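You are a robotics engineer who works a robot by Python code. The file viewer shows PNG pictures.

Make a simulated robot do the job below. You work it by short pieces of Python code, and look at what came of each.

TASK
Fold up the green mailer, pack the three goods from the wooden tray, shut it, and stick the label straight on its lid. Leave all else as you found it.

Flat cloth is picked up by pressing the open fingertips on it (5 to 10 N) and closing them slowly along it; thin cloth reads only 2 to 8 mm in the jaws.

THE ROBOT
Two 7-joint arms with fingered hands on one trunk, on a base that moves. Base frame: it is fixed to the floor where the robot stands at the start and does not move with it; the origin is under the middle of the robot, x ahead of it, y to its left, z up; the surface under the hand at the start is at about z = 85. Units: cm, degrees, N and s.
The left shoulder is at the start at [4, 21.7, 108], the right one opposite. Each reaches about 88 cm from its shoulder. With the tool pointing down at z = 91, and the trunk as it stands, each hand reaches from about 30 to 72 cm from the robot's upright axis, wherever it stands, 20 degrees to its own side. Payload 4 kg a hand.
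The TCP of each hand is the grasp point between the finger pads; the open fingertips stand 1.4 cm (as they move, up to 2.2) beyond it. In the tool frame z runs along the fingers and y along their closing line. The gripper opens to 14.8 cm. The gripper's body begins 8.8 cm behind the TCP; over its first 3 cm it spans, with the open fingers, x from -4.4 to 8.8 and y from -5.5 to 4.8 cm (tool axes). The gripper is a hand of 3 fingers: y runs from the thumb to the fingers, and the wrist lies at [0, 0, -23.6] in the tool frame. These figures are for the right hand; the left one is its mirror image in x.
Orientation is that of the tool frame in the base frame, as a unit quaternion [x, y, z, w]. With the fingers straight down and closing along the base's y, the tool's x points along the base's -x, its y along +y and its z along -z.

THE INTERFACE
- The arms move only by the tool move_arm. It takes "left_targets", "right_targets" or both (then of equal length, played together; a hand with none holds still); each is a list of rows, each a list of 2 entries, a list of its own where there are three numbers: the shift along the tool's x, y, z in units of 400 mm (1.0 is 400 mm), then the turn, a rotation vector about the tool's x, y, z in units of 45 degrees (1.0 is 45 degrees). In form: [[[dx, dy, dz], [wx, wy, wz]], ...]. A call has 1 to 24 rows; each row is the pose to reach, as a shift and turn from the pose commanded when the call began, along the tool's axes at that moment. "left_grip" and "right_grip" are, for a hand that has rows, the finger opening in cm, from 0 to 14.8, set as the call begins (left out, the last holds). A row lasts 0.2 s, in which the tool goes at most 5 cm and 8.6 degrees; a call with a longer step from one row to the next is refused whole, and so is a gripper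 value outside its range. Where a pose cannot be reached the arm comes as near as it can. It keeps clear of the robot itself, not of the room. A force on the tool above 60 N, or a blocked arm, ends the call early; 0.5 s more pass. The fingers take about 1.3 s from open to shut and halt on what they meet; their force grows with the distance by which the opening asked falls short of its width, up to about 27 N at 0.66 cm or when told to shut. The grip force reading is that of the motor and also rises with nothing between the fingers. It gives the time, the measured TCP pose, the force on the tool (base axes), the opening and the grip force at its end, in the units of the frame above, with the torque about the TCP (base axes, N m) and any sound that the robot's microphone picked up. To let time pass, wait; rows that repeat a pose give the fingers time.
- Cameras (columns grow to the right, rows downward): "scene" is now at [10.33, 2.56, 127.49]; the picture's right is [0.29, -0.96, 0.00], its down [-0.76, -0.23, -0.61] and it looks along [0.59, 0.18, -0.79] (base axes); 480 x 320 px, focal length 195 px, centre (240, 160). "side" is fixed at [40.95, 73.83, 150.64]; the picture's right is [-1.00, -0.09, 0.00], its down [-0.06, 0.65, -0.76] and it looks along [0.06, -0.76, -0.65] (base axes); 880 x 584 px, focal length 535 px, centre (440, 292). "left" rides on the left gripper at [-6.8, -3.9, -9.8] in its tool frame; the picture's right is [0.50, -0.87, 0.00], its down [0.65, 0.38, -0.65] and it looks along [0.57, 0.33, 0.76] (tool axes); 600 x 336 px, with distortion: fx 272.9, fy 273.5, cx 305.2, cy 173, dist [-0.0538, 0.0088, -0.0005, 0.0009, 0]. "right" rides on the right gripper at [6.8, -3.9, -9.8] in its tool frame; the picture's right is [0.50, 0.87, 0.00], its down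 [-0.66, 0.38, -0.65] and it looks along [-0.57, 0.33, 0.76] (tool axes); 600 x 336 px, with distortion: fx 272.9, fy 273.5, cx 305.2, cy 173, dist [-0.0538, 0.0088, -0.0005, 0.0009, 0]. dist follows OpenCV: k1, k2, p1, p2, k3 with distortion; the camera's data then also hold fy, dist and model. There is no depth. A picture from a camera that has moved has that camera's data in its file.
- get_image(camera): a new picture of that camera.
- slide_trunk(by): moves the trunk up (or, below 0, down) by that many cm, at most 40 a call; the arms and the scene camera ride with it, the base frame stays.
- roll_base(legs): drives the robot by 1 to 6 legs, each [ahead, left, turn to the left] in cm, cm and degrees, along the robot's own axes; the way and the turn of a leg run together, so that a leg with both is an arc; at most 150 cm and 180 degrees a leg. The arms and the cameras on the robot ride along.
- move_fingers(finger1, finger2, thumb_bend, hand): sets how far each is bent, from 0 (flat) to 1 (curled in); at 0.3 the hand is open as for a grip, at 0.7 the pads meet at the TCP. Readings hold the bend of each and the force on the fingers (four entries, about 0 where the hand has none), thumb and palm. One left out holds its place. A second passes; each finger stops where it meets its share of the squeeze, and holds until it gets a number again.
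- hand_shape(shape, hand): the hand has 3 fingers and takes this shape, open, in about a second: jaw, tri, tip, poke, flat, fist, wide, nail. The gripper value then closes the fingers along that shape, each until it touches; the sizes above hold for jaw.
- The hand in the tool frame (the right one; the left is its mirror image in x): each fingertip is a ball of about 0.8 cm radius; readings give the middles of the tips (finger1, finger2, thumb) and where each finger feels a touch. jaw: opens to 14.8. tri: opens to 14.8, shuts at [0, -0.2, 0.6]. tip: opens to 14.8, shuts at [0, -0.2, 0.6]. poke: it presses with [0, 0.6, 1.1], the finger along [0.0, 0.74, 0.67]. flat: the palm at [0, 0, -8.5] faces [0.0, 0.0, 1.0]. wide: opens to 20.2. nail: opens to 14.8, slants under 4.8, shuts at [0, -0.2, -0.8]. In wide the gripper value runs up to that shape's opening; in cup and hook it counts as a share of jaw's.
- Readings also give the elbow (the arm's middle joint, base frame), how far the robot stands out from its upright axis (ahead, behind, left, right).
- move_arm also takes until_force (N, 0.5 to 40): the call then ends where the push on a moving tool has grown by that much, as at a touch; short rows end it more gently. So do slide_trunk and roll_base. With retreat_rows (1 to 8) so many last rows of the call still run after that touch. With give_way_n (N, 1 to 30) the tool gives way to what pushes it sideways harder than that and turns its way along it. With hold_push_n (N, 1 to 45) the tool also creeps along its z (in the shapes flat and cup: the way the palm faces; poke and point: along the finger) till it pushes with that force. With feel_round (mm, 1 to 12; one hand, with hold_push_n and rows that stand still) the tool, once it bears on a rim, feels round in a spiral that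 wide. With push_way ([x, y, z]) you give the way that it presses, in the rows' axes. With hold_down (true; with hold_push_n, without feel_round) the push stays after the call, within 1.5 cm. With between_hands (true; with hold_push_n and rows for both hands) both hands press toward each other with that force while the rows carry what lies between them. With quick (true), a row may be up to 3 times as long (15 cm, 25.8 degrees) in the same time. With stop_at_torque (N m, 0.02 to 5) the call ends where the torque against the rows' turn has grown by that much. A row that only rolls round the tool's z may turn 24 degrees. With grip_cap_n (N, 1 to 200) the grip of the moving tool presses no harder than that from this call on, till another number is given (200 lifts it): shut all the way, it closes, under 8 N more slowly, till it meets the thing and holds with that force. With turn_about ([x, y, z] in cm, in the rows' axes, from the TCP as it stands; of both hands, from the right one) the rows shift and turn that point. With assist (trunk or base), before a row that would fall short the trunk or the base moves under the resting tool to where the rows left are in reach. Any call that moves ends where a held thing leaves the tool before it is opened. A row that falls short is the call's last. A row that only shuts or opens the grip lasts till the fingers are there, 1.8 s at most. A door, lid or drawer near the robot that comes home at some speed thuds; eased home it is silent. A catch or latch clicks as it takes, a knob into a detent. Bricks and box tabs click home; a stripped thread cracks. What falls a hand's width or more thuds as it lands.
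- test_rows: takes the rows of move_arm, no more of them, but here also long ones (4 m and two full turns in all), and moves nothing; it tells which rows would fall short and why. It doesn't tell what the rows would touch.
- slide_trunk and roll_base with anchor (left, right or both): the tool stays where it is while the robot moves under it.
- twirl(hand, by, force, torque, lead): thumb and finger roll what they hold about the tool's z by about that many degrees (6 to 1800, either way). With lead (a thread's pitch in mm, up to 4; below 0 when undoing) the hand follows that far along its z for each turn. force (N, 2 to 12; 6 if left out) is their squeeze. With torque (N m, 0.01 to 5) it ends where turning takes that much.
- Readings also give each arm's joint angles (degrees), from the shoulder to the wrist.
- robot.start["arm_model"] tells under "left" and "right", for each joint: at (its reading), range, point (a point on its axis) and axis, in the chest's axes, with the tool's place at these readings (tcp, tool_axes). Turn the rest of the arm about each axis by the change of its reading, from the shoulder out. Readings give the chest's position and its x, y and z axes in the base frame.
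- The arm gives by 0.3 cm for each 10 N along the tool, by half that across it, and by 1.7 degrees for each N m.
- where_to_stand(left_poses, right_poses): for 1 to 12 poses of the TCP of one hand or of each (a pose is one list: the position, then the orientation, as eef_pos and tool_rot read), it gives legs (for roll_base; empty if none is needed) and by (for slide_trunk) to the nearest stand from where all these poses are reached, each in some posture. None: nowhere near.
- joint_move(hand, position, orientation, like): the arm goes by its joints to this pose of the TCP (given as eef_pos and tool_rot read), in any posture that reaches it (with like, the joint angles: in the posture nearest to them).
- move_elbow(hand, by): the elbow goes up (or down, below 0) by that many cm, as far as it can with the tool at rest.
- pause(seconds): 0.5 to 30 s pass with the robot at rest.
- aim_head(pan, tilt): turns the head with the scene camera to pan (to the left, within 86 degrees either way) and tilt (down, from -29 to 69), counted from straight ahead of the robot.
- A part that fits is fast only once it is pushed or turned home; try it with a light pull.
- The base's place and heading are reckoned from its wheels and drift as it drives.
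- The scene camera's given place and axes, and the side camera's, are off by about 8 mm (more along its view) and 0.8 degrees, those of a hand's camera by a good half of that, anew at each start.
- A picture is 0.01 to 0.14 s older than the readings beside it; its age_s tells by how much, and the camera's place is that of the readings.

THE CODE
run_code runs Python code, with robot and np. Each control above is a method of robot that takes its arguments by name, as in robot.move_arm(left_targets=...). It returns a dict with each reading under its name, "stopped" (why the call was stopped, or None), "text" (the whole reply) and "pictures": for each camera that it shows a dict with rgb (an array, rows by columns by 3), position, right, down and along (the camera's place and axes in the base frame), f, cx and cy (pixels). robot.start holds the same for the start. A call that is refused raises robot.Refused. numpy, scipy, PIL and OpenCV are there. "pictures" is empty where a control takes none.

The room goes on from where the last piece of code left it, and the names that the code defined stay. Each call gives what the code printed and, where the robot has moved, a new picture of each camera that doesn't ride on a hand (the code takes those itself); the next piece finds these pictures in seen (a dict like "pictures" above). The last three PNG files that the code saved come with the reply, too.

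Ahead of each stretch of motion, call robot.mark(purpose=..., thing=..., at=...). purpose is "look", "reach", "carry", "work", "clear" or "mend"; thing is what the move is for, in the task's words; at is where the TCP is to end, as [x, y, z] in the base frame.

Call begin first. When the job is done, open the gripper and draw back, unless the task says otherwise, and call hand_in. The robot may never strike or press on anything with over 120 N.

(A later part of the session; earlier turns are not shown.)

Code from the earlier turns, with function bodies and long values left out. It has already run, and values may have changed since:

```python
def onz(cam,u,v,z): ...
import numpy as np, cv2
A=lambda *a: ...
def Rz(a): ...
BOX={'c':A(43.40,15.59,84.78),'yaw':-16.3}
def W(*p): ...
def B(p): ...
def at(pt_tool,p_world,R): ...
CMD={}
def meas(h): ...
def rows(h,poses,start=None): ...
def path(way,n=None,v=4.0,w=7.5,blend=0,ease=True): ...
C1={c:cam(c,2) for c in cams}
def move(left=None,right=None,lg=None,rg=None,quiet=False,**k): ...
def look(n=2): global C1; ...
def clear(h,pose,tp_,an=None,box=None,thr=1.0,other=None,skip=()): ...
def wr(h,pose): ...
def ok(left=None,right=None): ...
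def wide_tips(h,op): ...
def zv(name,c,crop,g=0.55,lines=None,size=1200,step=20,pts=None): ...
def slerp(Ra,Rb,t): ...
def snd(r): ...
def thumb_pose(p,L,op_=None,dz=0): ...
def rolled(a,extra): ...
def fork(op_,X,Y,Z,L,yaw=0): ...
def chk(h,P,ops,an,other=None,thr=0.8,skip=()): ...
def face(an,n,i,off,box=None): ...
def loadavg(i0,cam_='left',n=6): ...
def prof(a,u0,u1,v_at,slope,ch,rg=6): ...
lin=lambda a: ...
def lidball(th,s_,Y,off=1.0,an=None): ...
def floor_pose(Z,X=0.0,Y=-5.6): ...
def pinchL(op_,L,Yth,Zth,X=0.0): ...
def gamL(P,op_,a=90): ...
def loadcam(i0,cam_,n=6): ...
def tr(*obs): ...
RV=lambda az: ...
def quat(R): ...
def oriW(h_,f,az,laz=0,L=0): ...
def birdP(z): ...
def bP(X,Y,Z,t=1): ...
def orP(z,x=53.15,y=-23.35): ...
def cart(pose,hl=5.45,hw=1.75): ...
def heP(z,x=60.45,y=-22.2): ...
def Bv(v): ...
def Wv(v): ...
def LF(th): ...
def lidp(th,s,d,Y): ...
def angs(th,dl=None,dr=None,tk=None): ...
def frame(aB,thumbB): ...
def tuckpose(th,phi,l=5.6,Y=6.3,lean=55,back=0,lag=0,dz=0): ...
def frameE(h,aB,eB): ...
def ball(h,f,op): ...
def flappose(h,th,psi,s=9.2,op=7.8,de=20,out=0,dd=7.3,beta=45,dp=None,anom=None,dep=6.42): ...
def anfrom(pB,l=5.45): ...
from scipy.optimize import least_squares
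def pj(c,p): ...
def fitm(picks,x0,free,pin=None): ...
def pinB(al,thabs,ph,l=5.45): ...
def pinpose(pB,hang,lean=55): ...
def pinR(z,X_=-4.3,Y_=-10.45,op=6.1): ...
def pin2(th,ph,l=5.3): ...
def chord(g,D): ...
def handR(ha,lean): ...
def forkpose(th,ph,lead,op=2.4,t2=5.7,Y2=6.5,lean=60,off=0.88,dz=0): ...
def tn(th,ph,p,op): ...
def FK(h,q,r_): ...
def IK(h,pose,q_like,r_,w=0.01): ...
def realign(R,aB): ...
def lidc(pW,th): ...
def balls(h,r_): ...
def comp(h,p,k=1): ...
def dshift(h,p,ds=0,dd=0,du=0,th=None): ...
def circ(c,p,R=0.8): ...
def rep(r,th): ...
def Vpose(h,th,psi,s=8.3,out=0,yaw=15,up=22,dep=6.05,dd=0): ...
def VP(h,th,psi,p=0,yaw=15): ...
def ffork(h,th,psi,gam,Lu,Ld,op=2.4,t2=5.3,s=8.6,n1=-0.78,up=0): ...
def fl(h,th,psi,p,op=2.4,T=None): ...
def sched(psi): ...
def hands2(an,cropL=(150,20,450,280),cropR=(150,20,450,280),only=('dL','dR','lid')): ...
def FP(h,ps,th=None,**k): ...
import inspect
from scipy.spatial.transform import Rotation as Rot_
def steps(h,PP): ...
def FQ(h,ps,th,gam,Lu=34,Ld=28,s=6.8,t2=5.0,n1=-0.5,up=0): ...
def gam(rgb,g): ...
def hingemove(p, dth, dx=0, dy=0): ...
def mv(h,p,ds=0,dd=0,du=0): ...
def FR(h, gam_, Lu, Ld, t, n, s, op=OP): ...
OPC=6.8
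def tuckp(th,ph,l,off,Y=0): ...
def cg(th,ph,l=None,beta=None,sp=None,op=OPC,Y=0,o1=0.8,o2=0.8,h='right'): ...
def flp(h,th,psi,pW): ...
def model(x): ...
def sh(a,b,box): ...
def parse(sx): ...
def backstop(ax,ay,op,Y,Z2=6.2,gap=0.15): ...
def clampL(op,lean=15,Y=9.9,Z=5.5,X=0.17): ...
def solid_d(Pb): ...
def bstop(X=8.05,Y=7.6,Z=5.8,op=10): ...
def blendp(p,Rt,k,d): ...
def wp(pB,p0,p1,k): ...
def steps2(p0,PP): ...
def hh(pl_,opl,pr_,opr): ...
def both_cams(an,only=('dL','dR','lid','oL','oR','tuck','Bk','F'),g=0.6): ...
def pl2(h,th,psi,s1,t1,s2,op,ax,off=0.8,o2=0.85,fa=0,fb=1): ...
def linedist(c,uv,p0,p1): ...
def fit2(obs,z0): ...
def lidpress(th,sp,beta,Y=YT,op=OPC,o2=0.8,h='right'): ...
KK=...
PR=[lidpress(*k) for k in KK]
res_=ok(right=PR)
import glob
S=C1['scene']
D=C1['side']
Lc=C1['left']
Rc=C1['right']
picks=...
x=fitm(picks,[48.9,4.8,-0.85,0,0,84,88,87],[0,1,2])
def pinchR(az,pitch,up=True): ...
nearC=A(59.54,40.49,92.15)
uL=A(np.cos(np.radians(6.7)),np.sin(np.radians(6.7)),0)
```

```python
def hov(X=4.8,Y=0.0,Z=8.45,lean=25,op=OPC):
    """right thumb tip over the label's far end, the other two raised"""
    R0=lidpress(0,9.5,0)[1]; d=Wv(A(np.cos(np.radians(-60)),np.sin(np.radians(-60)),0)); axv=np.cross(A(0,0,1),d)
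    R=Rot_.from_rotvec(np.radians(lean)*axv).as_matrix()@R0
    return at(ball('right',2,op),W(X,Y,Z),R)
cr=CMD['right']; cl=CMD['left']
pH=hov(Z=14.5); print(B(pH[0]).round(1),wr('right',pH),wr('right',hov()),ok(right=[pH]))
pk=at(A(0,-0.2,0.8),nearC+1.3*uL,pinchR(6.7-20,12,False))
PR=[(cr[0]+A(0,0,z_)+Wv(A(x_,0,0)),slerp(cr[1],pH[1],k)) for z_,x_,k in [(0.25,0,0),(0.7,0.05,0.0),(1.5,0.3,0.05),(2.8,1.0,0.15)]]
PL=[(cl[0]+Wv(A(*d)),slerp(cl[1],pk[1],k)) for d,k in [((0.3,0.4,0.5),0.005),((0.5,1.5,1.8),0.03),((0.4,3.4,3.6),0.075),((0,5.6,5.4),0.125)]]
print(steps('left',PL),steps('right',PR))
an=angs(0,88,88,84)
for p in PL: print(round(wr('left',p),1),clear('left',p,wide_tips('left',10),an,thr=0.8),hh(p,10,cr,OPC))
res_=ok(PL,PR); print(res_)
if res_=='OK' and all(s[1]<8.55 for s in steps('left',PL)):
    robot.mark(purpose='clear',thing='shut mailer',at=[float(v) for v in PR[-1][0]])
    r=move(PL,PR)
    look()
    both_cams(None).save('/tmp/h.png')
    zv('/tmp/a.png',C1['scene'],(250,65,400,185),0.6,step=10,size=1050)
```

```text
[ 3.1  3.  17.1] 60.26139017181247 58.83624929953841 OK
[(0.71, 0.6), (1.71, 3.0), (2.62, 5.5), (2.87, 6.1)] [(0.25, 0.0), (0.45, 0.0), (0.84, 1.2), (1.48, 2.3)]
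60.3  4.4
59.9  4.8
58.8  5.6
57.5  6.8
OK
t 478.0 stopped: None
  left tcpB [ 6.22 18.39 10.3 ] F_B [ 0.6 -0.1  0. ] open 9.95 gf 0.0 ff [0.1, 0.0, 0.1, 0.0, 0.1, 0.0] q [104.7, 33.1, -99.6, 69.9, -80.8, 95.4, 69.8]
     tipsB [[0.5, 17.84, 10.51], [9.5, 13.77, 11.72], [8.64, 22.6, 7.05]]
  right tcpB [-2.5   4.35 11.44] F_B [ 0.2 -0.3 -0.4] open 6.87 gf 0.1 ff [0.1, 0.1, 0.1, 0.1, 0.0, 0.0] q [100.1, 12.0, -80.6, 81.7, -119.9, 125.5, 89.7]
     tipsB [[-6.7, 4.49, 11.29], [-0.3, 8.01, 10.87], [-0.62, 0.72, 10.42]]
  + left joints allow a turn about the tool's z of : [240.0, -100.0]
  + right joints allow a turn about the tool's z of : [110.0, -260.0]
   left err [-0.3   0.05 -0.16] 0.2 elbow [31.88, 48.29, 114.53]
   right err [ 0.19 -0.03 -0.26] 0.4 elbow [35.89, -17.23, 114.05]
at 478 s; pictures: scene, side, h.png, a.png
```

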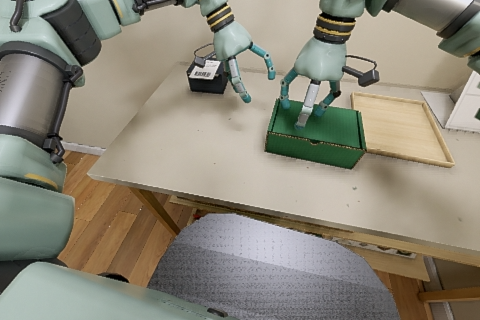

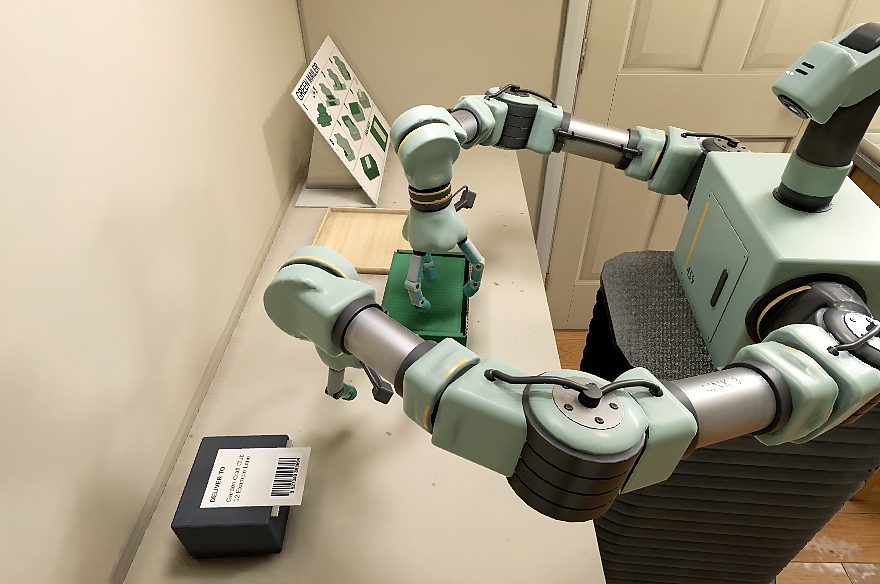

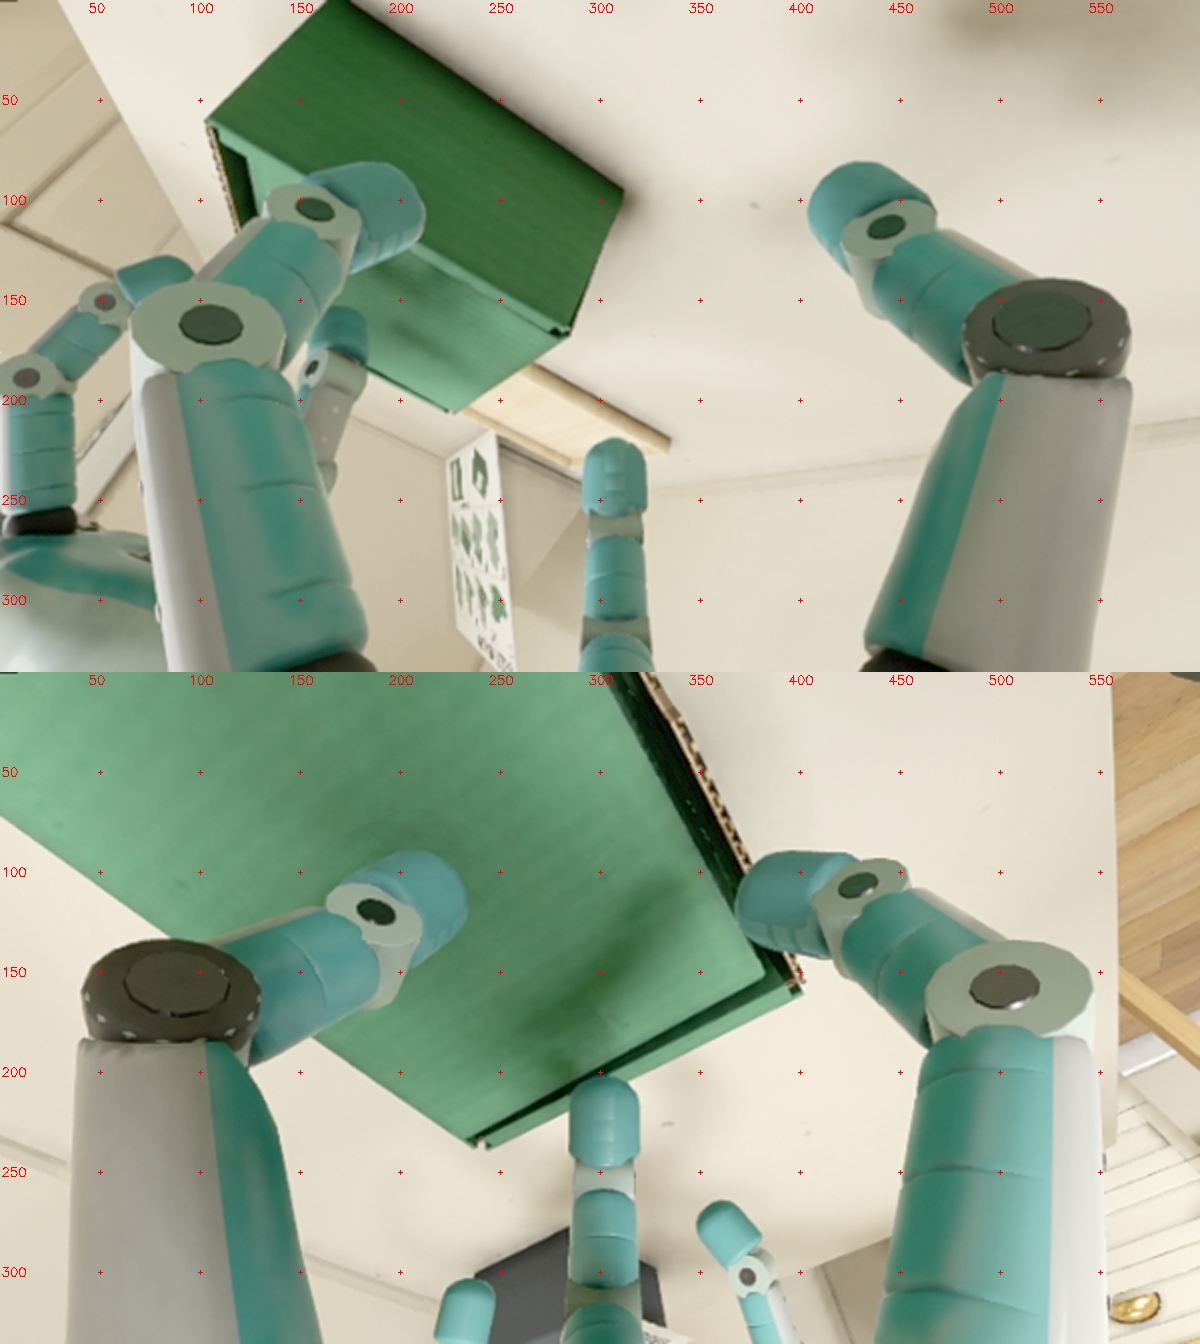

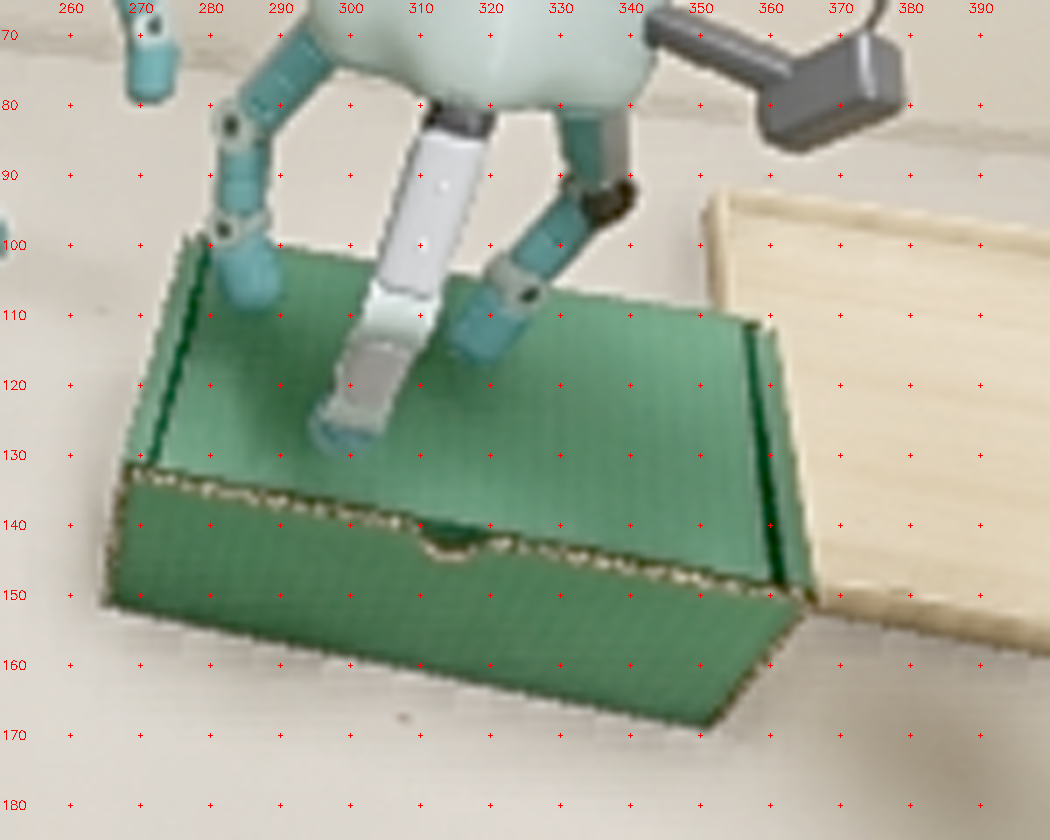

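```python
PIN=A(0,-0.2,0.8)
nearC=A(59.66,40.45,92.15)
def labelpose(pinW,az,tilt,dl,rel):
    """label heading az, far end down by tilt; hand yawed dl and pitched rel against the label"""
    Rl=Rz(az)@Rot_.from_rotvec([0,np.radians(tilt),0]).as_matrix()
    return at(PIN,pinW,Rl@pinchR(dl,rel,False))
def place(dl,rel,tilt,up=0,back=0,d=1.3,Xf=6.5,Y=0,Zf=7.65):
    t=np.radians(tilt); L=11.6-d+back
    return labelpose(W(Xf-L*np.cos(t),Y,Zf+L*np.sin(t)+up),BOX['yaw'],tilt,dl,rel)
an=angs(0,88,88,84); T0=wide_tips('left',0.1); T1=wide_tips('left',1.2)
for dl in (-10,-15,-20,-30):
  for rel,tilt in ((12,14),(0,17),(20,12)):
    pk=labelpose(nearC+1.3*uL,6.7,0,dl,12 if rel<15 else rel); pc=place(dl,rel,tilt); pa=place(dl,rel,tilt,up=2.5); pw=place(dl,rel,tilt,back=2.5,up=0.3)
    t=robot.test_rows(left_targets=rows('left',[pk,pa,pc,pw]))['text'].split('\n')[0]
    print(dl,rel,tilt,[round(wr('left',p),1) for p in (pk,pa,pc,pw)],'OK' if 'short' not in t else t[20:110],'|',clear('left',pc,T0,an,thr=0.6),'|',clear('left',pc,T1,an,thr=0.1))
```

```text
-10 12 14 [np.float64(39.6), np.float64(32.0), np.float64(31.9), np.float64(30.2)]  short: row 4 (row 4: joint 7 at its end (1 is at the shoulder); short by 0.6 cm and 0.0 d | f2_dist/tuck 0.3 f2_dist/lid 0.3 f2_mid/lid 0.4 f2_mid/tuck 0.4 | f2_dist/lid -0.2 f2_dist/tuck -0.2
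-10 0 17 [np.float64(39.6), np.float64(31.0), np.float64(31.1), np.float64(29.4)]  short: row 4 (row 4: joint 6, 7 at its end (1 is at the shoulder); short by 2.2 cm and 0. | f2_mid/lid 0.3 f2_mid/tuck 0.3 f2_dist/lid 0.4 f2_dist/tuck 0.5 f2_mid/F 0.5 | f2_dist/lid -0.1 f2_dist/tuck -0.1 f2_mid/lid -0.0 f2_mid/tuck -0.0
-10 20 12 [np.float64(39.9), np.float64(33.1), np.float64(32.9), np.float64(31.2)]  short: row 1, 2, 3, 4 (row 1: joint 5, 7 at its end (1 is at the shoulder); short by 2.1  | f2_dist/lid 0.2 f2_dist/tuck 0.2 f2_mid/lid 0.6 f2_mid/tuck 0.6 | f2_dist/tuck -0.1 f2_dist/lid -0.1
-15 12 14 [np.float64(40.4), np.float64(31.0), np.float64(30.9), np.float64(29.1)] OK | f2_dist/lid 0.2 f2_dist/tuck 0.2 f2_mid/lid 0.4 f2_mid/tuck 0.4 f2_mid/F 0.6 | f2_dist/tuck -0.2 f2_dist/lid -0.2
-15 0 17 [np.float64(40.4), np.float64(29.9), np.float64(30.1), np.float64(28.2)] OK | f2_mid/tuck 0.2 f2_mid/lid 0.2 f2_dist/lid 0.4 f2_mid/F 0.4 f2_dist/tuck 0.5 | f2_dist/lid -0.1 f2_mid/tuck -0.1 f2_mid/lid -0.1 f2_dist/tuck -0.1 f2_mid/F 0.1
-15 20 12 [np.float64(40.7), np.float64(32.2), np.float64(32.0), np.float64(30.2)]  short: row 1, 2, 3, 4 (row 1: joint 5, 7 at its end (1 is at the shoulder); short by 0.8  | f2_dist/tuck 0.2 f2_dist/lid 0.2 f2_mid/tuck 0.5 f2_mid/lid 0.5 f2_mid/F 0.5 | f2_dist/tuck -0.1 f2_dist/lid -0.1
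-20 12 14 [np.float64(41.5), np.float64(30.2), np.float64(30.1), np.float64(28.2)] OK | f2_dist/lid 0.2 f2_dist/tuck 0.2 f2_mid/lid 0.3 f2_mid/tuck 0.3 f2_mid/F 0.5 | f2_dist/lid -0.2 f2_dist/tuck -0.2 f2_mid/F 0.1
-20 0 17 [np.float64(41.5), np.float64(29.0), np.float64(29.3), np.float64(27.3)] OK | f2_mid/lid 0.2 f2_mid/tuck 0.2 f2_mid/F 0.3 f2_dist/lid 0.4 f2_dist/tuck 0.5 | f2_mid/lid -0.1 f2_mid/tuck -0.1 f2_dist/lid -0.1 f2_dist/tuck -0.1 f2_mid/F -0.0
-20 20 12 [np.float64(41.7), np.float64(31.5), np.float64(31.3), np.float64(29.4)] OK | f2_dist/tuck 0.1 f2_dist/lid 0.1 f2_mid/tuck 0.5 f2_mid/lid 0.5 f2_mid/F 0.5 | f2_dist/tuck -0.2 f2_dist/lid -0.2
-30 12 14 [np.float64(44.3), np.float64(29.6), np.float64(29.6), np.float64(27.4)] OK | f2_dist/lid 0.2 f2_mid/tuck 0.2 f2_mid/lid 0.2 f2_dist/tuck 0.2 f2_mid/F 0.4 | f2_dist/lid -0.3 f2_dist/tuck -0.3 f2_mid/lid 0.0 f2_mid/tuck 0.0 f2_mid/F 0.0
-30 0 17 [np.float64(44.3), np.float64(28.4), np.float64(28.6), np.float64(26.5)]  short: row 4 (row 4: joint 4 at its end (1 is at the shoulder); short by 0.4 cm and 0.0 d | f2_mid/lid 0.1 f2_mid/tuck 0.1 f2_mid/F 0.3 f2_dist/lid 0.4 f2_dist/tuck 0.5 | f2_mid/tuck -0.3 f2_mid/lid -0.3 f2_mid/F -0.2 f2_dist/lid -0.1 f2_dist/tuck -0.1
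-30 20 12 [np.float64(44.3), np.float64(30.9), np.float64(30.7), np.float64(28.6)] OK | f2_dist/lid 0.1 f2_dist/tuck 0.1 f2_mid/lid 0.3 f2_mid/tuck 0.3 f2_mid/F 0.5 | f2_dist/tuck -0.3 f2_dist/lid -0.3 f2_mid/F 0.0
at 478 s; pictures: scene, side
```

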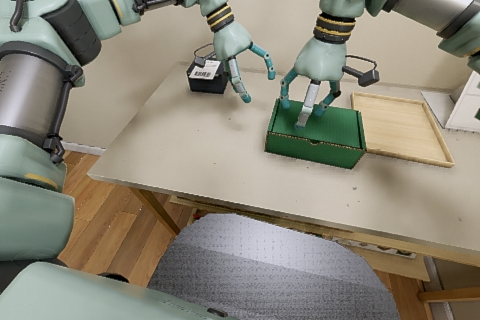

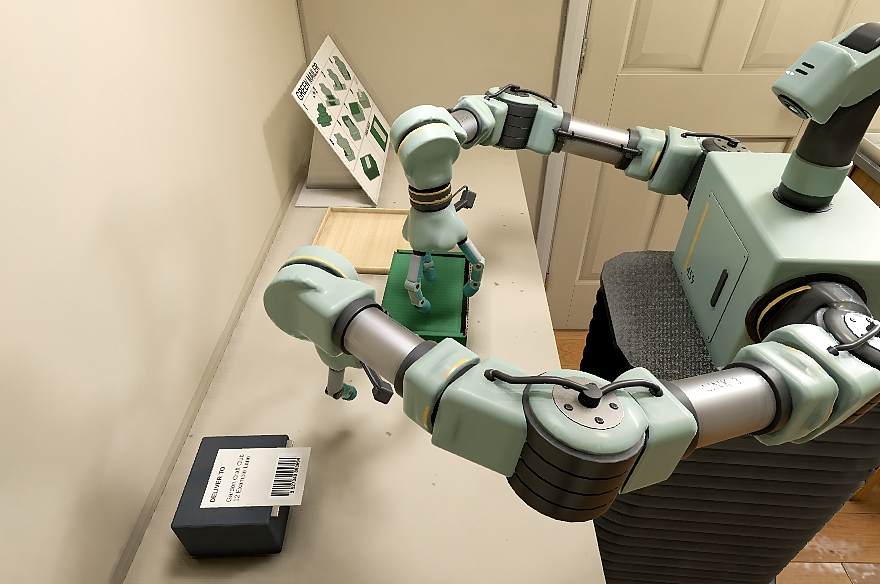

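```python
DL=-23
pk=labelpose(nearC+1.3*uL,6.7,0,DL,12)
hd=A(np.cos(np.radians(6.7+DL)),np.sin(np.radians(6.7+DL)),0)
ppre=(pk[0]-hd*3.3,pk[1])
cl=CMD['left']; cr=CMD['right']
print(np.degrees(Rot_.from_matrix(cl[1].T@pk[1]).magnitude()),cl[0].round(1),ppre[0].round(1))
WL=[cl,(A(54.5,31,97),slerp(cl[1],pk[1],0.42)),(A(54.2,39,95.3),slerp(cl[1],pk[1],0.85)),ppre]
PL=path(WL,n=19,blend=3)
pH=hov(X=5.0,Y=-1.5,Z=14.5)
PR=path([cr,pH],n=8); PR=PR+[PR[-1]]*(19-8)
print(steps('left',PL)); print(ok(left=PL+[pk]),ok(PL,PR))
for p in PL: print(p[0].round(1),round(wr('left',p),1),clear('left',p,wide_tips('left',3),an,thr=2.0))
print(clear('left',PL[0],wide_tips('left',10),an,thr=2.0))
print(clear('left',pk,wide_tips('left',3),an,thr=2.0))
```

```text
103.64635812454077 [54.7 23.1 95.3] [57.1 41.7 92.5]
[(0.58, 3.1), (1.06, 5.7), (1.06, 5.7), (1.06, 5.7), (1.06, 5.7), (1.06, 5.7), (1.06, 5.7), (1.04, 5.7), (1.03, 5.7), (1.05, 5.7), (1.05, 5.7), (1.05, 5.7), (1.05, 5.7), (1.05, 5.7), (1.06, 5.7), (1.21, 5.7), (1.51, 5.7), (1.77, 5.7), (0.98, 3.1)]
OK OK
[54.7 23.7 95.4] 56.5 
[54.7 24.7 95.6] 55.3 
[54.6 25.7 95.9] 54.1 
[54.6 26.8 96.1] 52.9 
[54.6 27.8 96.3] 51.7 
[54.6 28.9 96.5] 50.4 
[54.5 29.9 96.8] 49.2 
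[54.5 30.9 96.8] 48.0 
[54.5 32.  96.8] 46.7 
[54.4 33.  96.6] 45.4 
[54.4 34.  96.4] 44.2 
[54.3 35.1 96.1] 43.0 
[54.3 36.1 95.9] 41.9 
[54.3 37.1 95.7] 40.8 
[54.3 38.1 95.4] 39.9 
[54.7 39.2 94.9] 39.3 
[55.4 40.2 94.1] 39.3 
[56.5 41.2 93.1] 39.6 f1_tip/label 1.4 f1_dist/label 1.7
[57.1 41.7 92.5] 39.8 f1_tip/label 0.6 f1_dist/label 0.9 f0_tip/label 1.7 f2_tip/label 2.0

f0_tip/label 0.4 f1_tip/label 0.4 f0_dist/label 0.7 f1_dist/label 0.7 f1_tip/disp 0.8 f2_tip/label 1.1 f1_dist/disp 1.1 f2_dist/label 1.4 f2_tip/disp 1.4 f1_mid/label 1.8 f2_dist/disp 1.8 f0_tip/disp 1.9
at 478 s; pictures: scene, side
```

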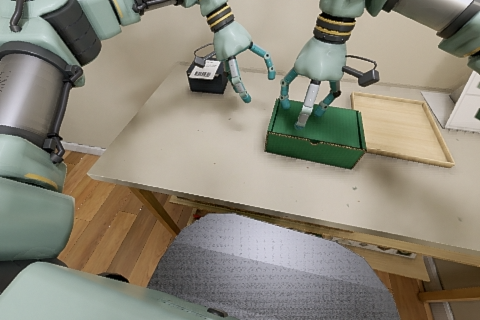

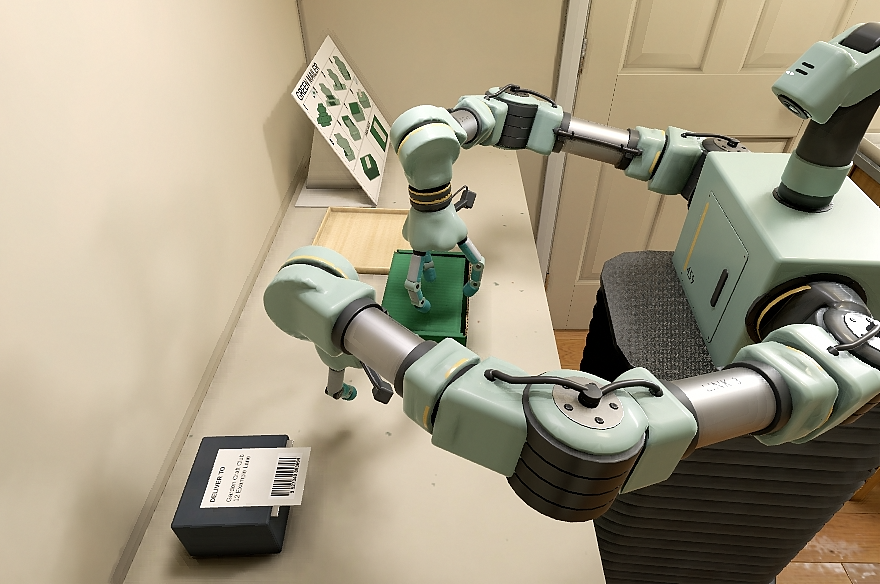

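```python
OPR=4.6
PL=path(WL,n=14,blend=3)
pH=hov(X=5.0,Y=-1.0,Z=14.5,lean=28,op=OPR)
PR=path([cr,pH],n=14)
res_=ok(PL,PR); print(res_,max(s[1] for s in steps('left',PL)),hh(place(DL,12,14,up=2.5),0.1,pH,OPR),hh(place(DL,12,14),0.1,hov(lean=28,op=OPR),OPR))
if res_=='OK' and all(s[1]<8.55 for s in steps('left',PL)):
    robot.mark(purpose='reach',thing='label',at=[float(v) for v in pk[0]])
    r=move(PL,PR,lg=3.0,rg=OPR)
    look(3)
    both_cams(None,g=0.8).save('/tmp/h.png')
    zv('/tmp/a.png',C1['side'],(160,400,400,570),1.0,step=10,size=1200)
```

```text
OK 7.9 3.2 1.2
t 481.4 stopped: stopped in row 9 (left hand): the arm was blocked (forearm on something outside); the commanded pose is now the measured one
  left tcpB [ 6.05 27.46 12.13] F_B [-0.8 -0.2  0.4] open 2.88 gf 0.1 ff [0.0, 0.0, 0.0, 0.0, 0.1, 0.1] q [50.6, 43.6, -15.4, 102.2, -126.2, 99.3, 112.6]
     tipsB [[4.58, 25.5, 12.17], [8.1, 27.2, 13.16], [6.2, 28.45, 10.01]]
  right tcpB [ 0.41  2.76 14.07] F_B [-0.1 -0.6 -0.3] open 4.54 gf 0.1 ff [0.0, 0.1, 0.0, 0.1, 0.0, 0.1] q [99.9, 14.6, -77.5, 70.8, -113.6, 124.6, 78.4]
     tipsB [[-2.71, 2.89, 14.04], [1.91, 5.49, 13.83], [1.68, 0.36, 12.63]]
  + left joints allow a turn about the tool's z of : [290.0, -80.0]
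  + right joints allow a turn about the tool's z of : [120.0, -250.0]
  + the left forearm leant on something, up to 28 N : 
  + stops so far : 1
  + stopped in row 9 (left hand) : the arm was blocked (forearm on something outside); the commanded pose is now the measured one
   left err [-2.64 -9.55  4.62] 53.0 elbow [23.07, 55.4, 92.04]
   right err [-3.43  1.74 -2.65] 11.4 elbow [36.0, -18.72, 113.29]
at 481 s; pictures: scene, side, h.png, a.png
```

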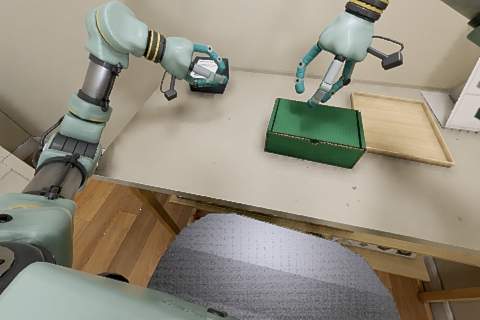

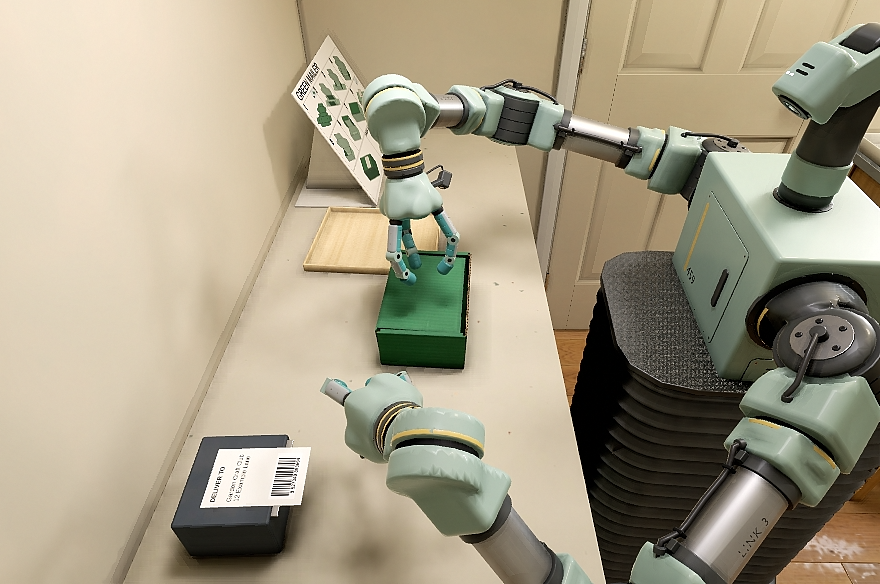

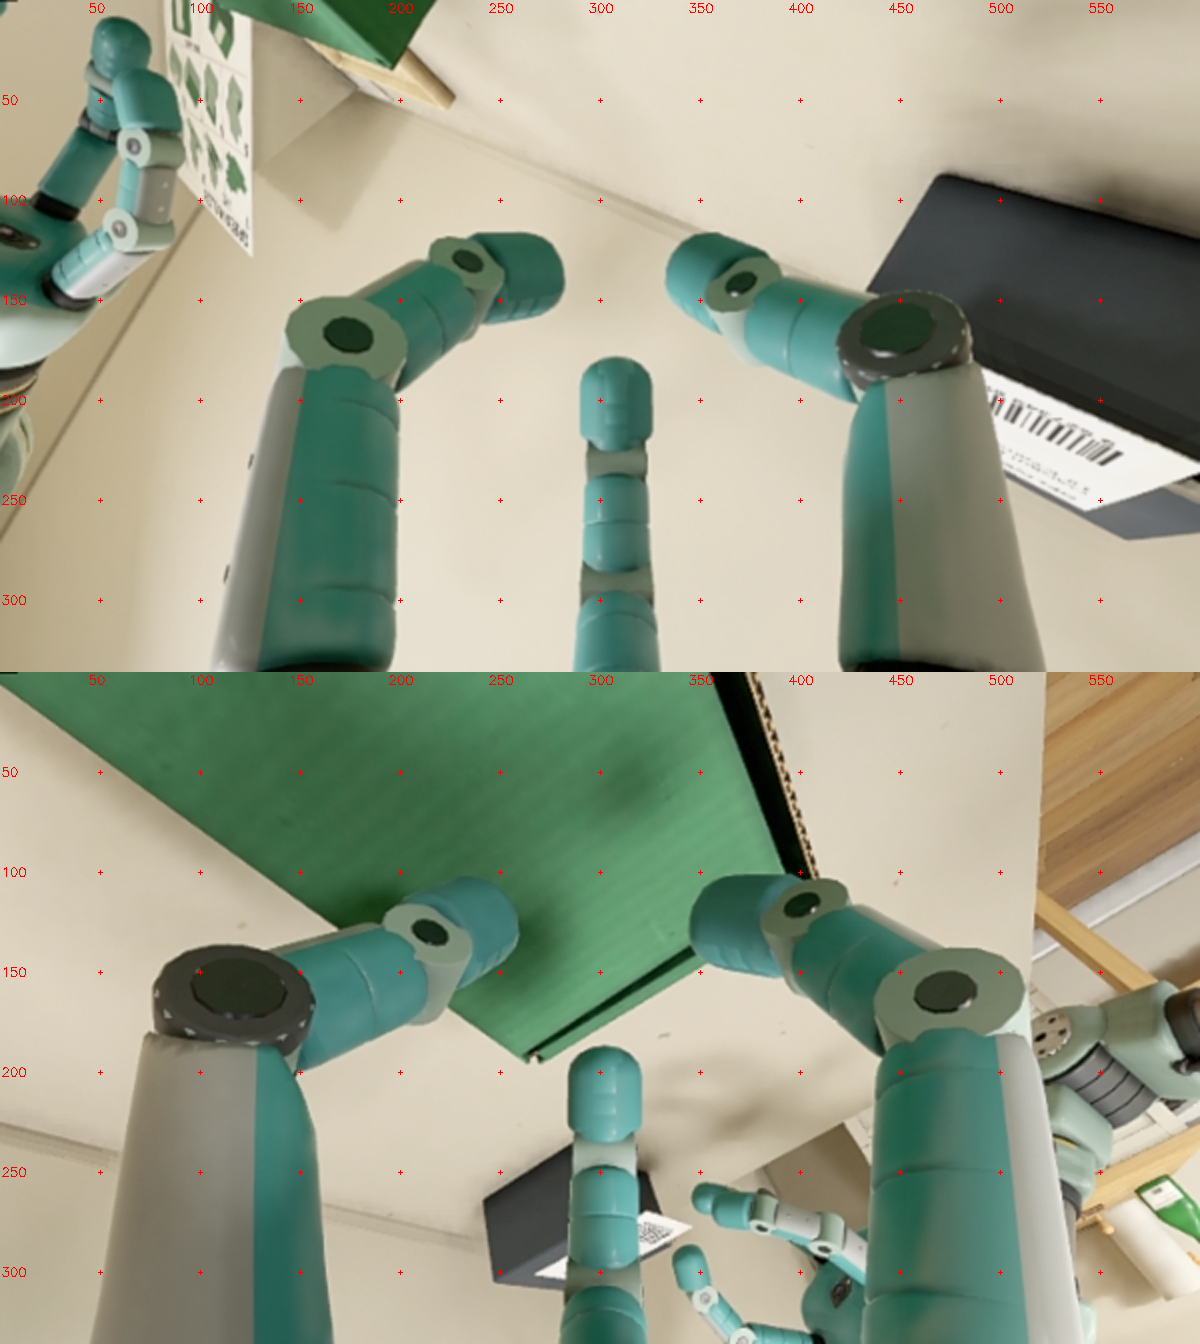

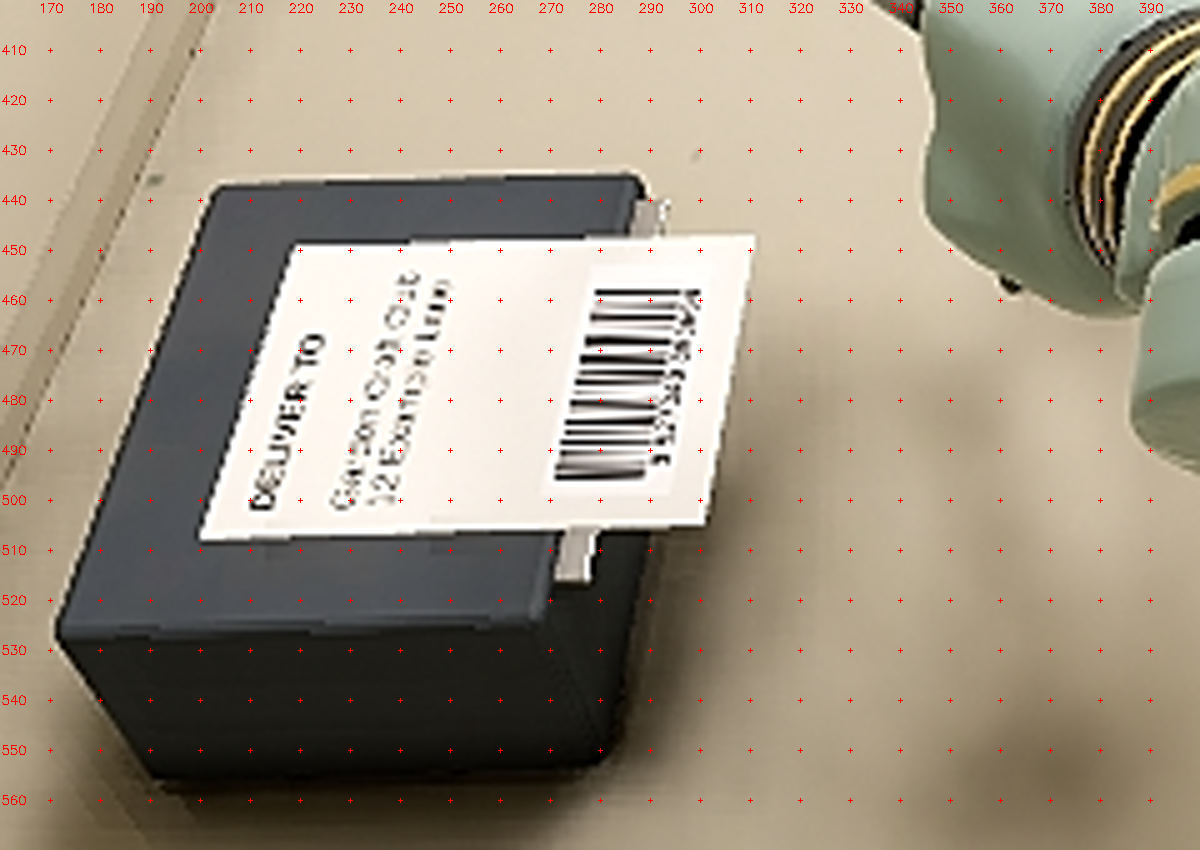

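```python
am=robot.start['arm_model']['left']
print([ (j.get('range')) for j in (am['joints'] if 'joints' in am else am)] if not isinstance(am,dict) or 'joints' in am else am.keys())
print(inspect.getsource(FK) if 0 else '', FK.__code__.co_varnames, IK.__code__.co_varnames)
q=r['left_joint angles']; o=FK('left',q,r); print(o, meas('left')[0])
print(r['text'][-900:])
```

```text
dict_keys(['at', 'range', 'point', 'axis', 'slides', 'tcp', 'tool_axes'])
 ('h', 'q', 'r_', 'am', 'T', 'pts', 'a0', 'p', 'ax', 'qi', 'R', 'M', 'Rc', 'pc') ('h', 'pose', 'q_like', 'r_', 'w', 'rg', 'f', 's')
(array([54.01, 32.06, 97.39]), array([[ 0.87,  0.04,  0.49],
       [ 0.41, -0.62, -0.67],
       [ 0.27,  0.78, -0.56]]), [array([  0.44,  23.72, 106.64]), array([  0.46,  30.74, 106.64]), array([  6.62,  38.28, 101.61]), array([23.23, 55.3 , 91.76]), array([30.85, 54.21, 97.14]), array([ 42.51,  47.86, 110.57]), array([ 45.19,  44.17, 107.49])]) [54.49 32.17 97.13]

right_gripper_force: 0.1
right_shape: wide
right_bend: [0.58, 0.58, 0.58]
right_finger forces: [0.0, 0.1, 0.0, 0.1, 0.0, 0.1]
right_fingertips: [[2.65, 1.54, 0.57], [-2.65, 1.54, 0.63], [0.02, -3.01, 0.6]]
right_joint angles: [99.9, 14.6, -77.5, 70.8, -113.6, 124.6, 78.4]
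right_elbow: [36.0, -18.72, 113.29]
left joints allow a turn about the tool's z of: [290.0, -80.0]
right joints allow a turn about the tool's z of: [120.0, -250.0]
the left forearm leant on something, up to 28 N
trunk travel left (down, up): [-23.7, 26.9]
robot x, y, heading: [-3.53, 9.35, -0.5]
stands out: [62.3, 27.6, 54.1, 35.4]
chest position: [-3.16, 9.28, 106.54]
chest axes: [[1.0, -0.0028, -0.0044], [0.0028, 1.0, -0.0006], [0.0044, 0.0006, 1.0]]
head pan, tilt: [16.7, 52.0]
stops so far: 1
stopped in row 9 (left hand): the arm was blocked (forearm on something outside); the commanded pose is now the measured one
at 481 s; pictures: none, as the robot has not moved
```

```python
print(am['range'])
RG=np.array(am['range'],float)
def ikz(h,pose,q0,ez,r_,dzc=0):
    rg=np.array(robot.start['arm_model'][h]['range'],float)
    def f(q):
        p,R,pts=FK(h,q,r_)
        return np.r_[p+A(0,0,dzc)-pose[0],Rot_.from_matrix(pose[1].T@R).as_rotvec()*20,(pts[3][2]+dzc-ez)*0.3]
    s=least_squares(f,np.array(q0,float),max_nfev=60); q=(s.x+180)%360-180; p,R,pts=FK(h,q,r_)
    return q,float(np.linalg.norm(s.fun)),float(np.minimum(q-rg[:,0],rg[:,1]-q).min()),pts[3]+A(0,0,dzc)
q0=[80,45,-60,115,-150,70,110]
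for up in (False,True):
  for dl in (-23,-40,-55,-70):
    Rl=lambda az,tilt,rel: Rz(az)@Rot_.from_rotvec([0,np.radians(tilt),0]).as_matrix()@pinchR(dl,rel,up)
    pk_=at(PIN,nearC+1.3*uL,Rl(6.7,0,12)); pc_=at(PIN,W(-3.5,0,10.2),Rl(0.35,14,12))
    for nm,p in (('pick',pk_),('place',pc_)):
        o=[]
        for ez in (92,98,104,110):
            q,e,m,el=ikz('left',p,q0,ez,r)
            o.append((ez,round(e,1),q[[4,5,6]].round().astype(int).tolist(),round(m)))
        print(up,dl,nm,o)
```

```text
[[-66.0, 170.0], [-23.0, 147.0], [-147.0, 147.0], [2.0, 144.0], [-164.0, 164.0], [-164.0, 164.0], [-172.0, 172.0]]
False -23 pick [(92, 0.0, [-160, 38, -151], 4), (98, 0.0, [-174, 31, -123], -10), (104, 0.0, [165, 31, -93], -1), (110, 0.0, [145, 35, -66], 16)]
False -23 place [(92, 0.0, [147, 132, -159], 6), (98, 0.0, [156, 125, -141], 6), (104, 0.0, [163, 118, -125], 1), (110, 0.0, [168, 110, -110], -4)]
False -40 pick [(92, 0.0, [-97, 33, 147], 25), (98, 0.0, [-78, 16, 146], 26), (104, 0.0, [-170, -6, -103], -6), (110, 0.0, [-98, -19, -160], 12)]
False -40 place [(92, 0.0, [-180, 92, -146], -16), (98, 0.0, [-179, 84, -130], -15), (104, 0.0, [-180, 78, -115], -16), (110, 0.0, [177, 72, -100], -13)]
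False -55 pick [(92, 0.0, [-76, 56, 107], 64), (98, 0.0, [-46, 43, 96], 64), (104, 0.0, [-172, -37, -87], -8), (110, 0.0, [-135, -42, -111], 13)]
False -55 place [(92, 0.0, [-152, 63, -152], 12), (98, 0.0, [-156, 52, -135], 8), (104, 0.0, [-163, 43, -117], 1), (110, 0.0, [-176, 38, -94], -12)]
False -70 pick [(92, 0.0, [-92, 93, 81], 55), (98, 0.0, [-53, 76, 75], 55), (104, 0.0, [-20, 71, 60], 46), (110, 0.0, [14, 78, 40], 2)]
False -70 place [(92, 0.0, [-117, 46, 180], -8), (98, 0.0, [-113, 31, -169], 3), (104, 0.0, [-116, 16, -154], 18), (110, 0.0, [-177, 5, -82], -13)]
True -23 pick [(92, 0.0, [-161, 37, 30], 3), (98, 0.0, [-176, 31, 58], -12), (104, 0.0, [163, 31, 89], 1), (110, 0.0, [144, 36, 115], 15)]
True -23 place [(92, 0.0, [147, 131, 22], 6), (98, 0.0, [155, 125, 40], 6), (104, 0.0, [162, 118, 56], 2), (110, 0.0, [168, 111, 71], -4)]
True -40 pick [(92, 0.0, [-96, 32, -33], 47), (98, 0.0, [-76, 16, -36], 47), (104, 0.0, [-161, -6, 68], 3), (110, 0.0, [-97, -20, 20], 13)]
True -40 place [(92, 0.0, [180, 91, 35], -16), (98, 0.0, [-180, 84, 51], -16), (104, 0.0, [179, 78, 66], -15), (110, 0.0, [176, 73, 81], -12)]
True -55 pick [(92, 0.0, [-74, 55, -74], 64), (98, 0.0, [157, -42, 117], 7), (104, 0.0, [-171, -37, 91], -7), (110, 0.0, [-133, -43, 68], 12)]
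True -55 place [(92, 0.0, [-153, 62, 28], 11), (98, 0.0, [-156, 51, 45], 8), (104, 0.0, [-164, 43, 65], 0), (110, 0.0, [-178, 38, 87], -14)]
True -70 pick [(92, 0.0, [145, -93, 136], 19), (98, 0.0, [171, -76, 117], -7), (104, 0.0, [-159, -71, 99], 5), (110, 0.0, [-120, -79, 83], 0)]
True -70 place [(92, 0.0, [87, -45, -156], 16), (98, 0.0, [-113, 30, 11], 24), (104, 0.0, [-117, 15, 28], 24), (110, 0.0, [174, 6, 107], -10)]
at 481 s; pictures: none, as the robot has not moved
```

```python
def fam(p,dzc,ezs):
    o=[]; q=np.array([70,45,-40,115,-130,70,130.])
    for ez in ezs:
        best=None
        for qq in (q,[70,45,-40,115,-130,70,130.],[90,45,-80,120,-60,50,100.],[60,50,-20,130,170,100,-150.]):
            qs,e,m,el=ikz('left',p,qq,ez,r,dzc)
            if e<0.05 and (RG[:4,0]<qs[:4]).all() and (qs[:4]<RG[:4,1]).all(): best=(qs,el); break
        if best is None: o.append((ez,None)); continue
        qs,el=best; q=qs.copy()
        if qs[5]<0: qs=np.r_[qs[:4],(qs[4]+360)%360-180,-qs[5],(qs[6]+360)%360-180]
        o.append((ez,el[:2].round().astype(int).tolist(),int(qs[3]),qs[4:].round().astype(int).tolist()))
    return o
for dzc in (10,18):
  for dl in (-23,-40,-55):
    Rl=lambda az,tilt,rel: Rz(az)@Rot_.from_rotvec([0,np.radians(tilt),0]).as_matrix()@pinchR(dl,rel,False)
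    for nm,p in (('pick',at(PIN,nearC+1.3*uL,Rl(6.7,0,12))),('place',at(PIN,W(-3.5,0,10.2),Rl(0.35,14,12)))):
        print(dzc,dl,nm,fam(p,dzc,(92,98,104,110)))
```

```text
10 -23 pick [(92, [12, 55], 102, [-151, 32, -177]), (98, [13, 60], 102, [-174, 24, -138]), (104, [15, 62], 102, [155, 25, -96]), (110, [18, 62], 102, [133, 33, -67])]
10 -23 place [(92, [27, 38], 133, [142, 112, -156]), (98, [31, 40], 133, [144, 112, -140]), (104, [33, 40], 133, [147, 111, -126]), (110, [35, 39], 133, [150, 110, -112])]
10 -40 pick [(92, [14, 54], 89, [-103, 45, 123]), (98, [14, 59], 89, [-79, 25, 124]), (104, [15, 62], 89, [-25, 11, 88]), (110, [18, 62], 89, [54, 17, 17])]
10 -40 place [(92, [24, 44], 132, [173, 79, -153]), (98, [28, 47], 132, [170, 75, -135]), (104, [30, 48], 132, [166, 72, -118]), (110, [33, 47], 132, [161, 71, -103])]
10 -55 pick [(92, [19, 51], 71, [-107, 80, 91]), (98, [17, 57], 71, [-68, 55, 90]), (104, [18, 60], 71, [-32, 43, 75]), (110, [20, 61], 71, [6, 43, 50])]
10 -55 place [(92, [22, 47], 125, [-155, 58, -169]), (98, [25, 50], 125, [-161, 47, -147]), (104, [28, 52], 125, [-173, 40, -124]), (110, [30, 51], 125, [170, 37, -98])]
18 -23 pick [(92, [11, 44], 92, [-112, 42, 154]), (98, [11, 54], 92, [-137, 18, -171]), (104, [13, 58], 92, [159, 14, -93]), (110, [17, 60], 92, [134, 27, -48])]
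18 -23 place [(92, [16, 37], 126, [142, 89, -161]), (98, [24, 41], 126, [140, 95, -141]), (104, [29, 41], 126, [140, 99, -126]), (110, [33, 40], 126, [141, 102, -112])]
18 -40 pick [(92, None), (98, [13, 52], 78, [-67, 41, 125]), (104, [14, 58], 78, [-34, 22, 99]), (110, [17, 60], 78, [33, 20, 45])]
18 -40 place [(92, [14, 40], 124, [176, 67, -173]), (98, [21, 46], 124, [168, 62, -144]), (104, [26, 48], 124, [160, 62, -123]), (110, [30, 47], 124, [152, 64, -104])]
18 -55 pick [(92, None), (98, [20, 47], 58, [-113, 85, 74]), (104, [18, 55], 58, [-58, 57, 72]), (110, [20, 58], 58, [-14, 49, 52])]
18 -55 place [(92, [14, 41], 117, [-150, 60, 161]), (98, [19, 48], 117, [-155, 42, -169]), (104, [24, 50], 117, [-171, 33, -138]), (110, [27, 51], 117, [165, 31, -103])]
at 481 s; pictures: none, as the robot has not moved
```

```python
DL=-20
pk=labelpose(nearC+1.3*uL,6.7,0,DL,12)
hd=A(np.cos(np.radians(6.7+DL)),np.sin(np.radians(6.7+DL)),0)
ppre=(pk[0]-hd*4.0+A(0,0,0.3),pk[1])
qc=np.array(r['left_joint angles'])
for ez in (102,106):
    qs,e,m,el=ikz('left',ppre,[80,70,-70,110,-10,-35,90],ez,r); print(ez,qs.round(),e,m,el.round(1))
    qp,e,m,el=ikz('left',place(DL,12,14),[90,30,-80,135,-15,-110,55],ez,r); print('   place',qp.round(),e,m,el.round(1))
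    for k in np.linspace(0,1,11):
        p,R,pts=FK('left',qc+(qs-qc)*k,r)
        print('  ',round(k,1),p.round(1),'elbow',pts[3].round(0),'wrist',pts[5].round(0),clear('left',(p,R),wide_tips('left',3),an,thr=3.0)[:110])
```

```text
102 [ 67.  74. -80. 120.   8. -38.  95.] 2.9943196859830807e-12 24.268670499423706 [ 12.9  64.9 102. ]
   place [  82.   16.  -84.  137.   67. -127.  137.] 1.585679000043253e-08 6.8324399645296126 [ 36.1  37.9 102. ]
   0.0 [54.  32.1 97.4] elbow [23. 55. 92.] wrist [ 43.  48. 111.] 
   0.1 [53.1 28.6 99.4] elbow [23. 56. 93.] wrist [ 42.  47. 110.] 
   0.2 [ 51.8  25.7 101.4] elbow [22. 58. 94.] wrist [ 42.  45. 110.] 
   0.3 [ 50.6  23.6 103.4] elbow [21. 59. 95.] wrist [ 42.  45. 109.] 
   0.4 [ 50.1  22.6 105.2] elbow [20. 60. 96.] wrist [ 41.  44. 108.] 
   0.5 [ 50.4  22.8 106.5] elbow [20. 61. 98.] wrist [ 40.  44. 106.] 
   0.6 [ 51.8  24.3 106.8] elbow [18. 62. 99.] wrist [ 39.  44. 105.] 
   0.7 [ 53.8  27.  105.7] elbow [ 17.  63. 100.] wrist [ 38.  45. 103.] 
   0.8 [ 55.7  31.  103. ] elbow [ 16.  63. 100.] wrist [ 37.  45. 101.] 
   0.9 [56.9 35.9 98.5] elbow [ 14.  64. 101.] wrist [36. 46. 99.] 
   1.0 [56.3 41.7 92.8] elbow [ 13.  65. 102.] wrist [34. 47. 98.] f1_tip/label 1.3 f1_dist/label 1.6 f0_tip/label 2.4 f2_tip/label 2.4 f2_mid/table 2.6 f0_dist/label 2.9 f2_dis
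106 [  92.   73. -110.  120.   -2.  -40.  112.] 4.841227967348037e-09 24.27610344287666 [ 14.   64.8 106. ]
   place [  89.   16.  -91.  137.   66. -122.  142.] 6.535846958469351e-14 6.833559401065145 [ 36.4  38.  106. ]
   0.0 [54.  32.1 97.4] elbow [23. 55. 92.] wrist [ 43.  48. 111.] 
   0.1 [53.4 27.9 99.5] elbow [23. 56. 94.] wrist [ 43.  45. 111.] 
   0.2 [ 52.2  24.4 101.2] elbow [23. 57. 96.] wrist [ 43.  44. 111.] 
   0.3 [ 51.   21.8 102.7] elbow [23. 58. 98.] wrist [ 42.  42. 110.] 
   0.4 [ 50.4  20.3 103.8] elbow [22. 59. 99.] wrist [ 42.  42. 109.] 
   0.5 [ 50.6  20.2 104.5] elbow [ 21.  60. 101.] wrist [ 41.  42. 107.] 
   0.6 [ 51.8  21.5 104.5] elbow [ 20.  61. 102.] wrist [ 40.  42. 106.] 
   0.7 [ 53.6  24.4 103.5] elbow [ 19.  62. 104.] wrist [ 39.  43. 104.] 
   0.8 [ 55.6  28.8 101.2] elbow [ 17.  63. 105.] wrist [ 38.  44. 102.] 
   0.9 [56.8 34.7 97.6] elbow [ 16.  64. 105.] wrist [ 36.  45. 100.] 
   1.0 [56.3 41.7 92.8] elbow [ 14.  65. 106.] wrist [34. 47. 98.] f1_tip/label 1.3 f1_dist/label 1.6 f0_tip/label 2.4 f2_tip/label 2.4 f2_mid/table 2.6 f0_dist/label 2.9 f2_dis
at 481 s; pictures: none, as the robot has not moved
```

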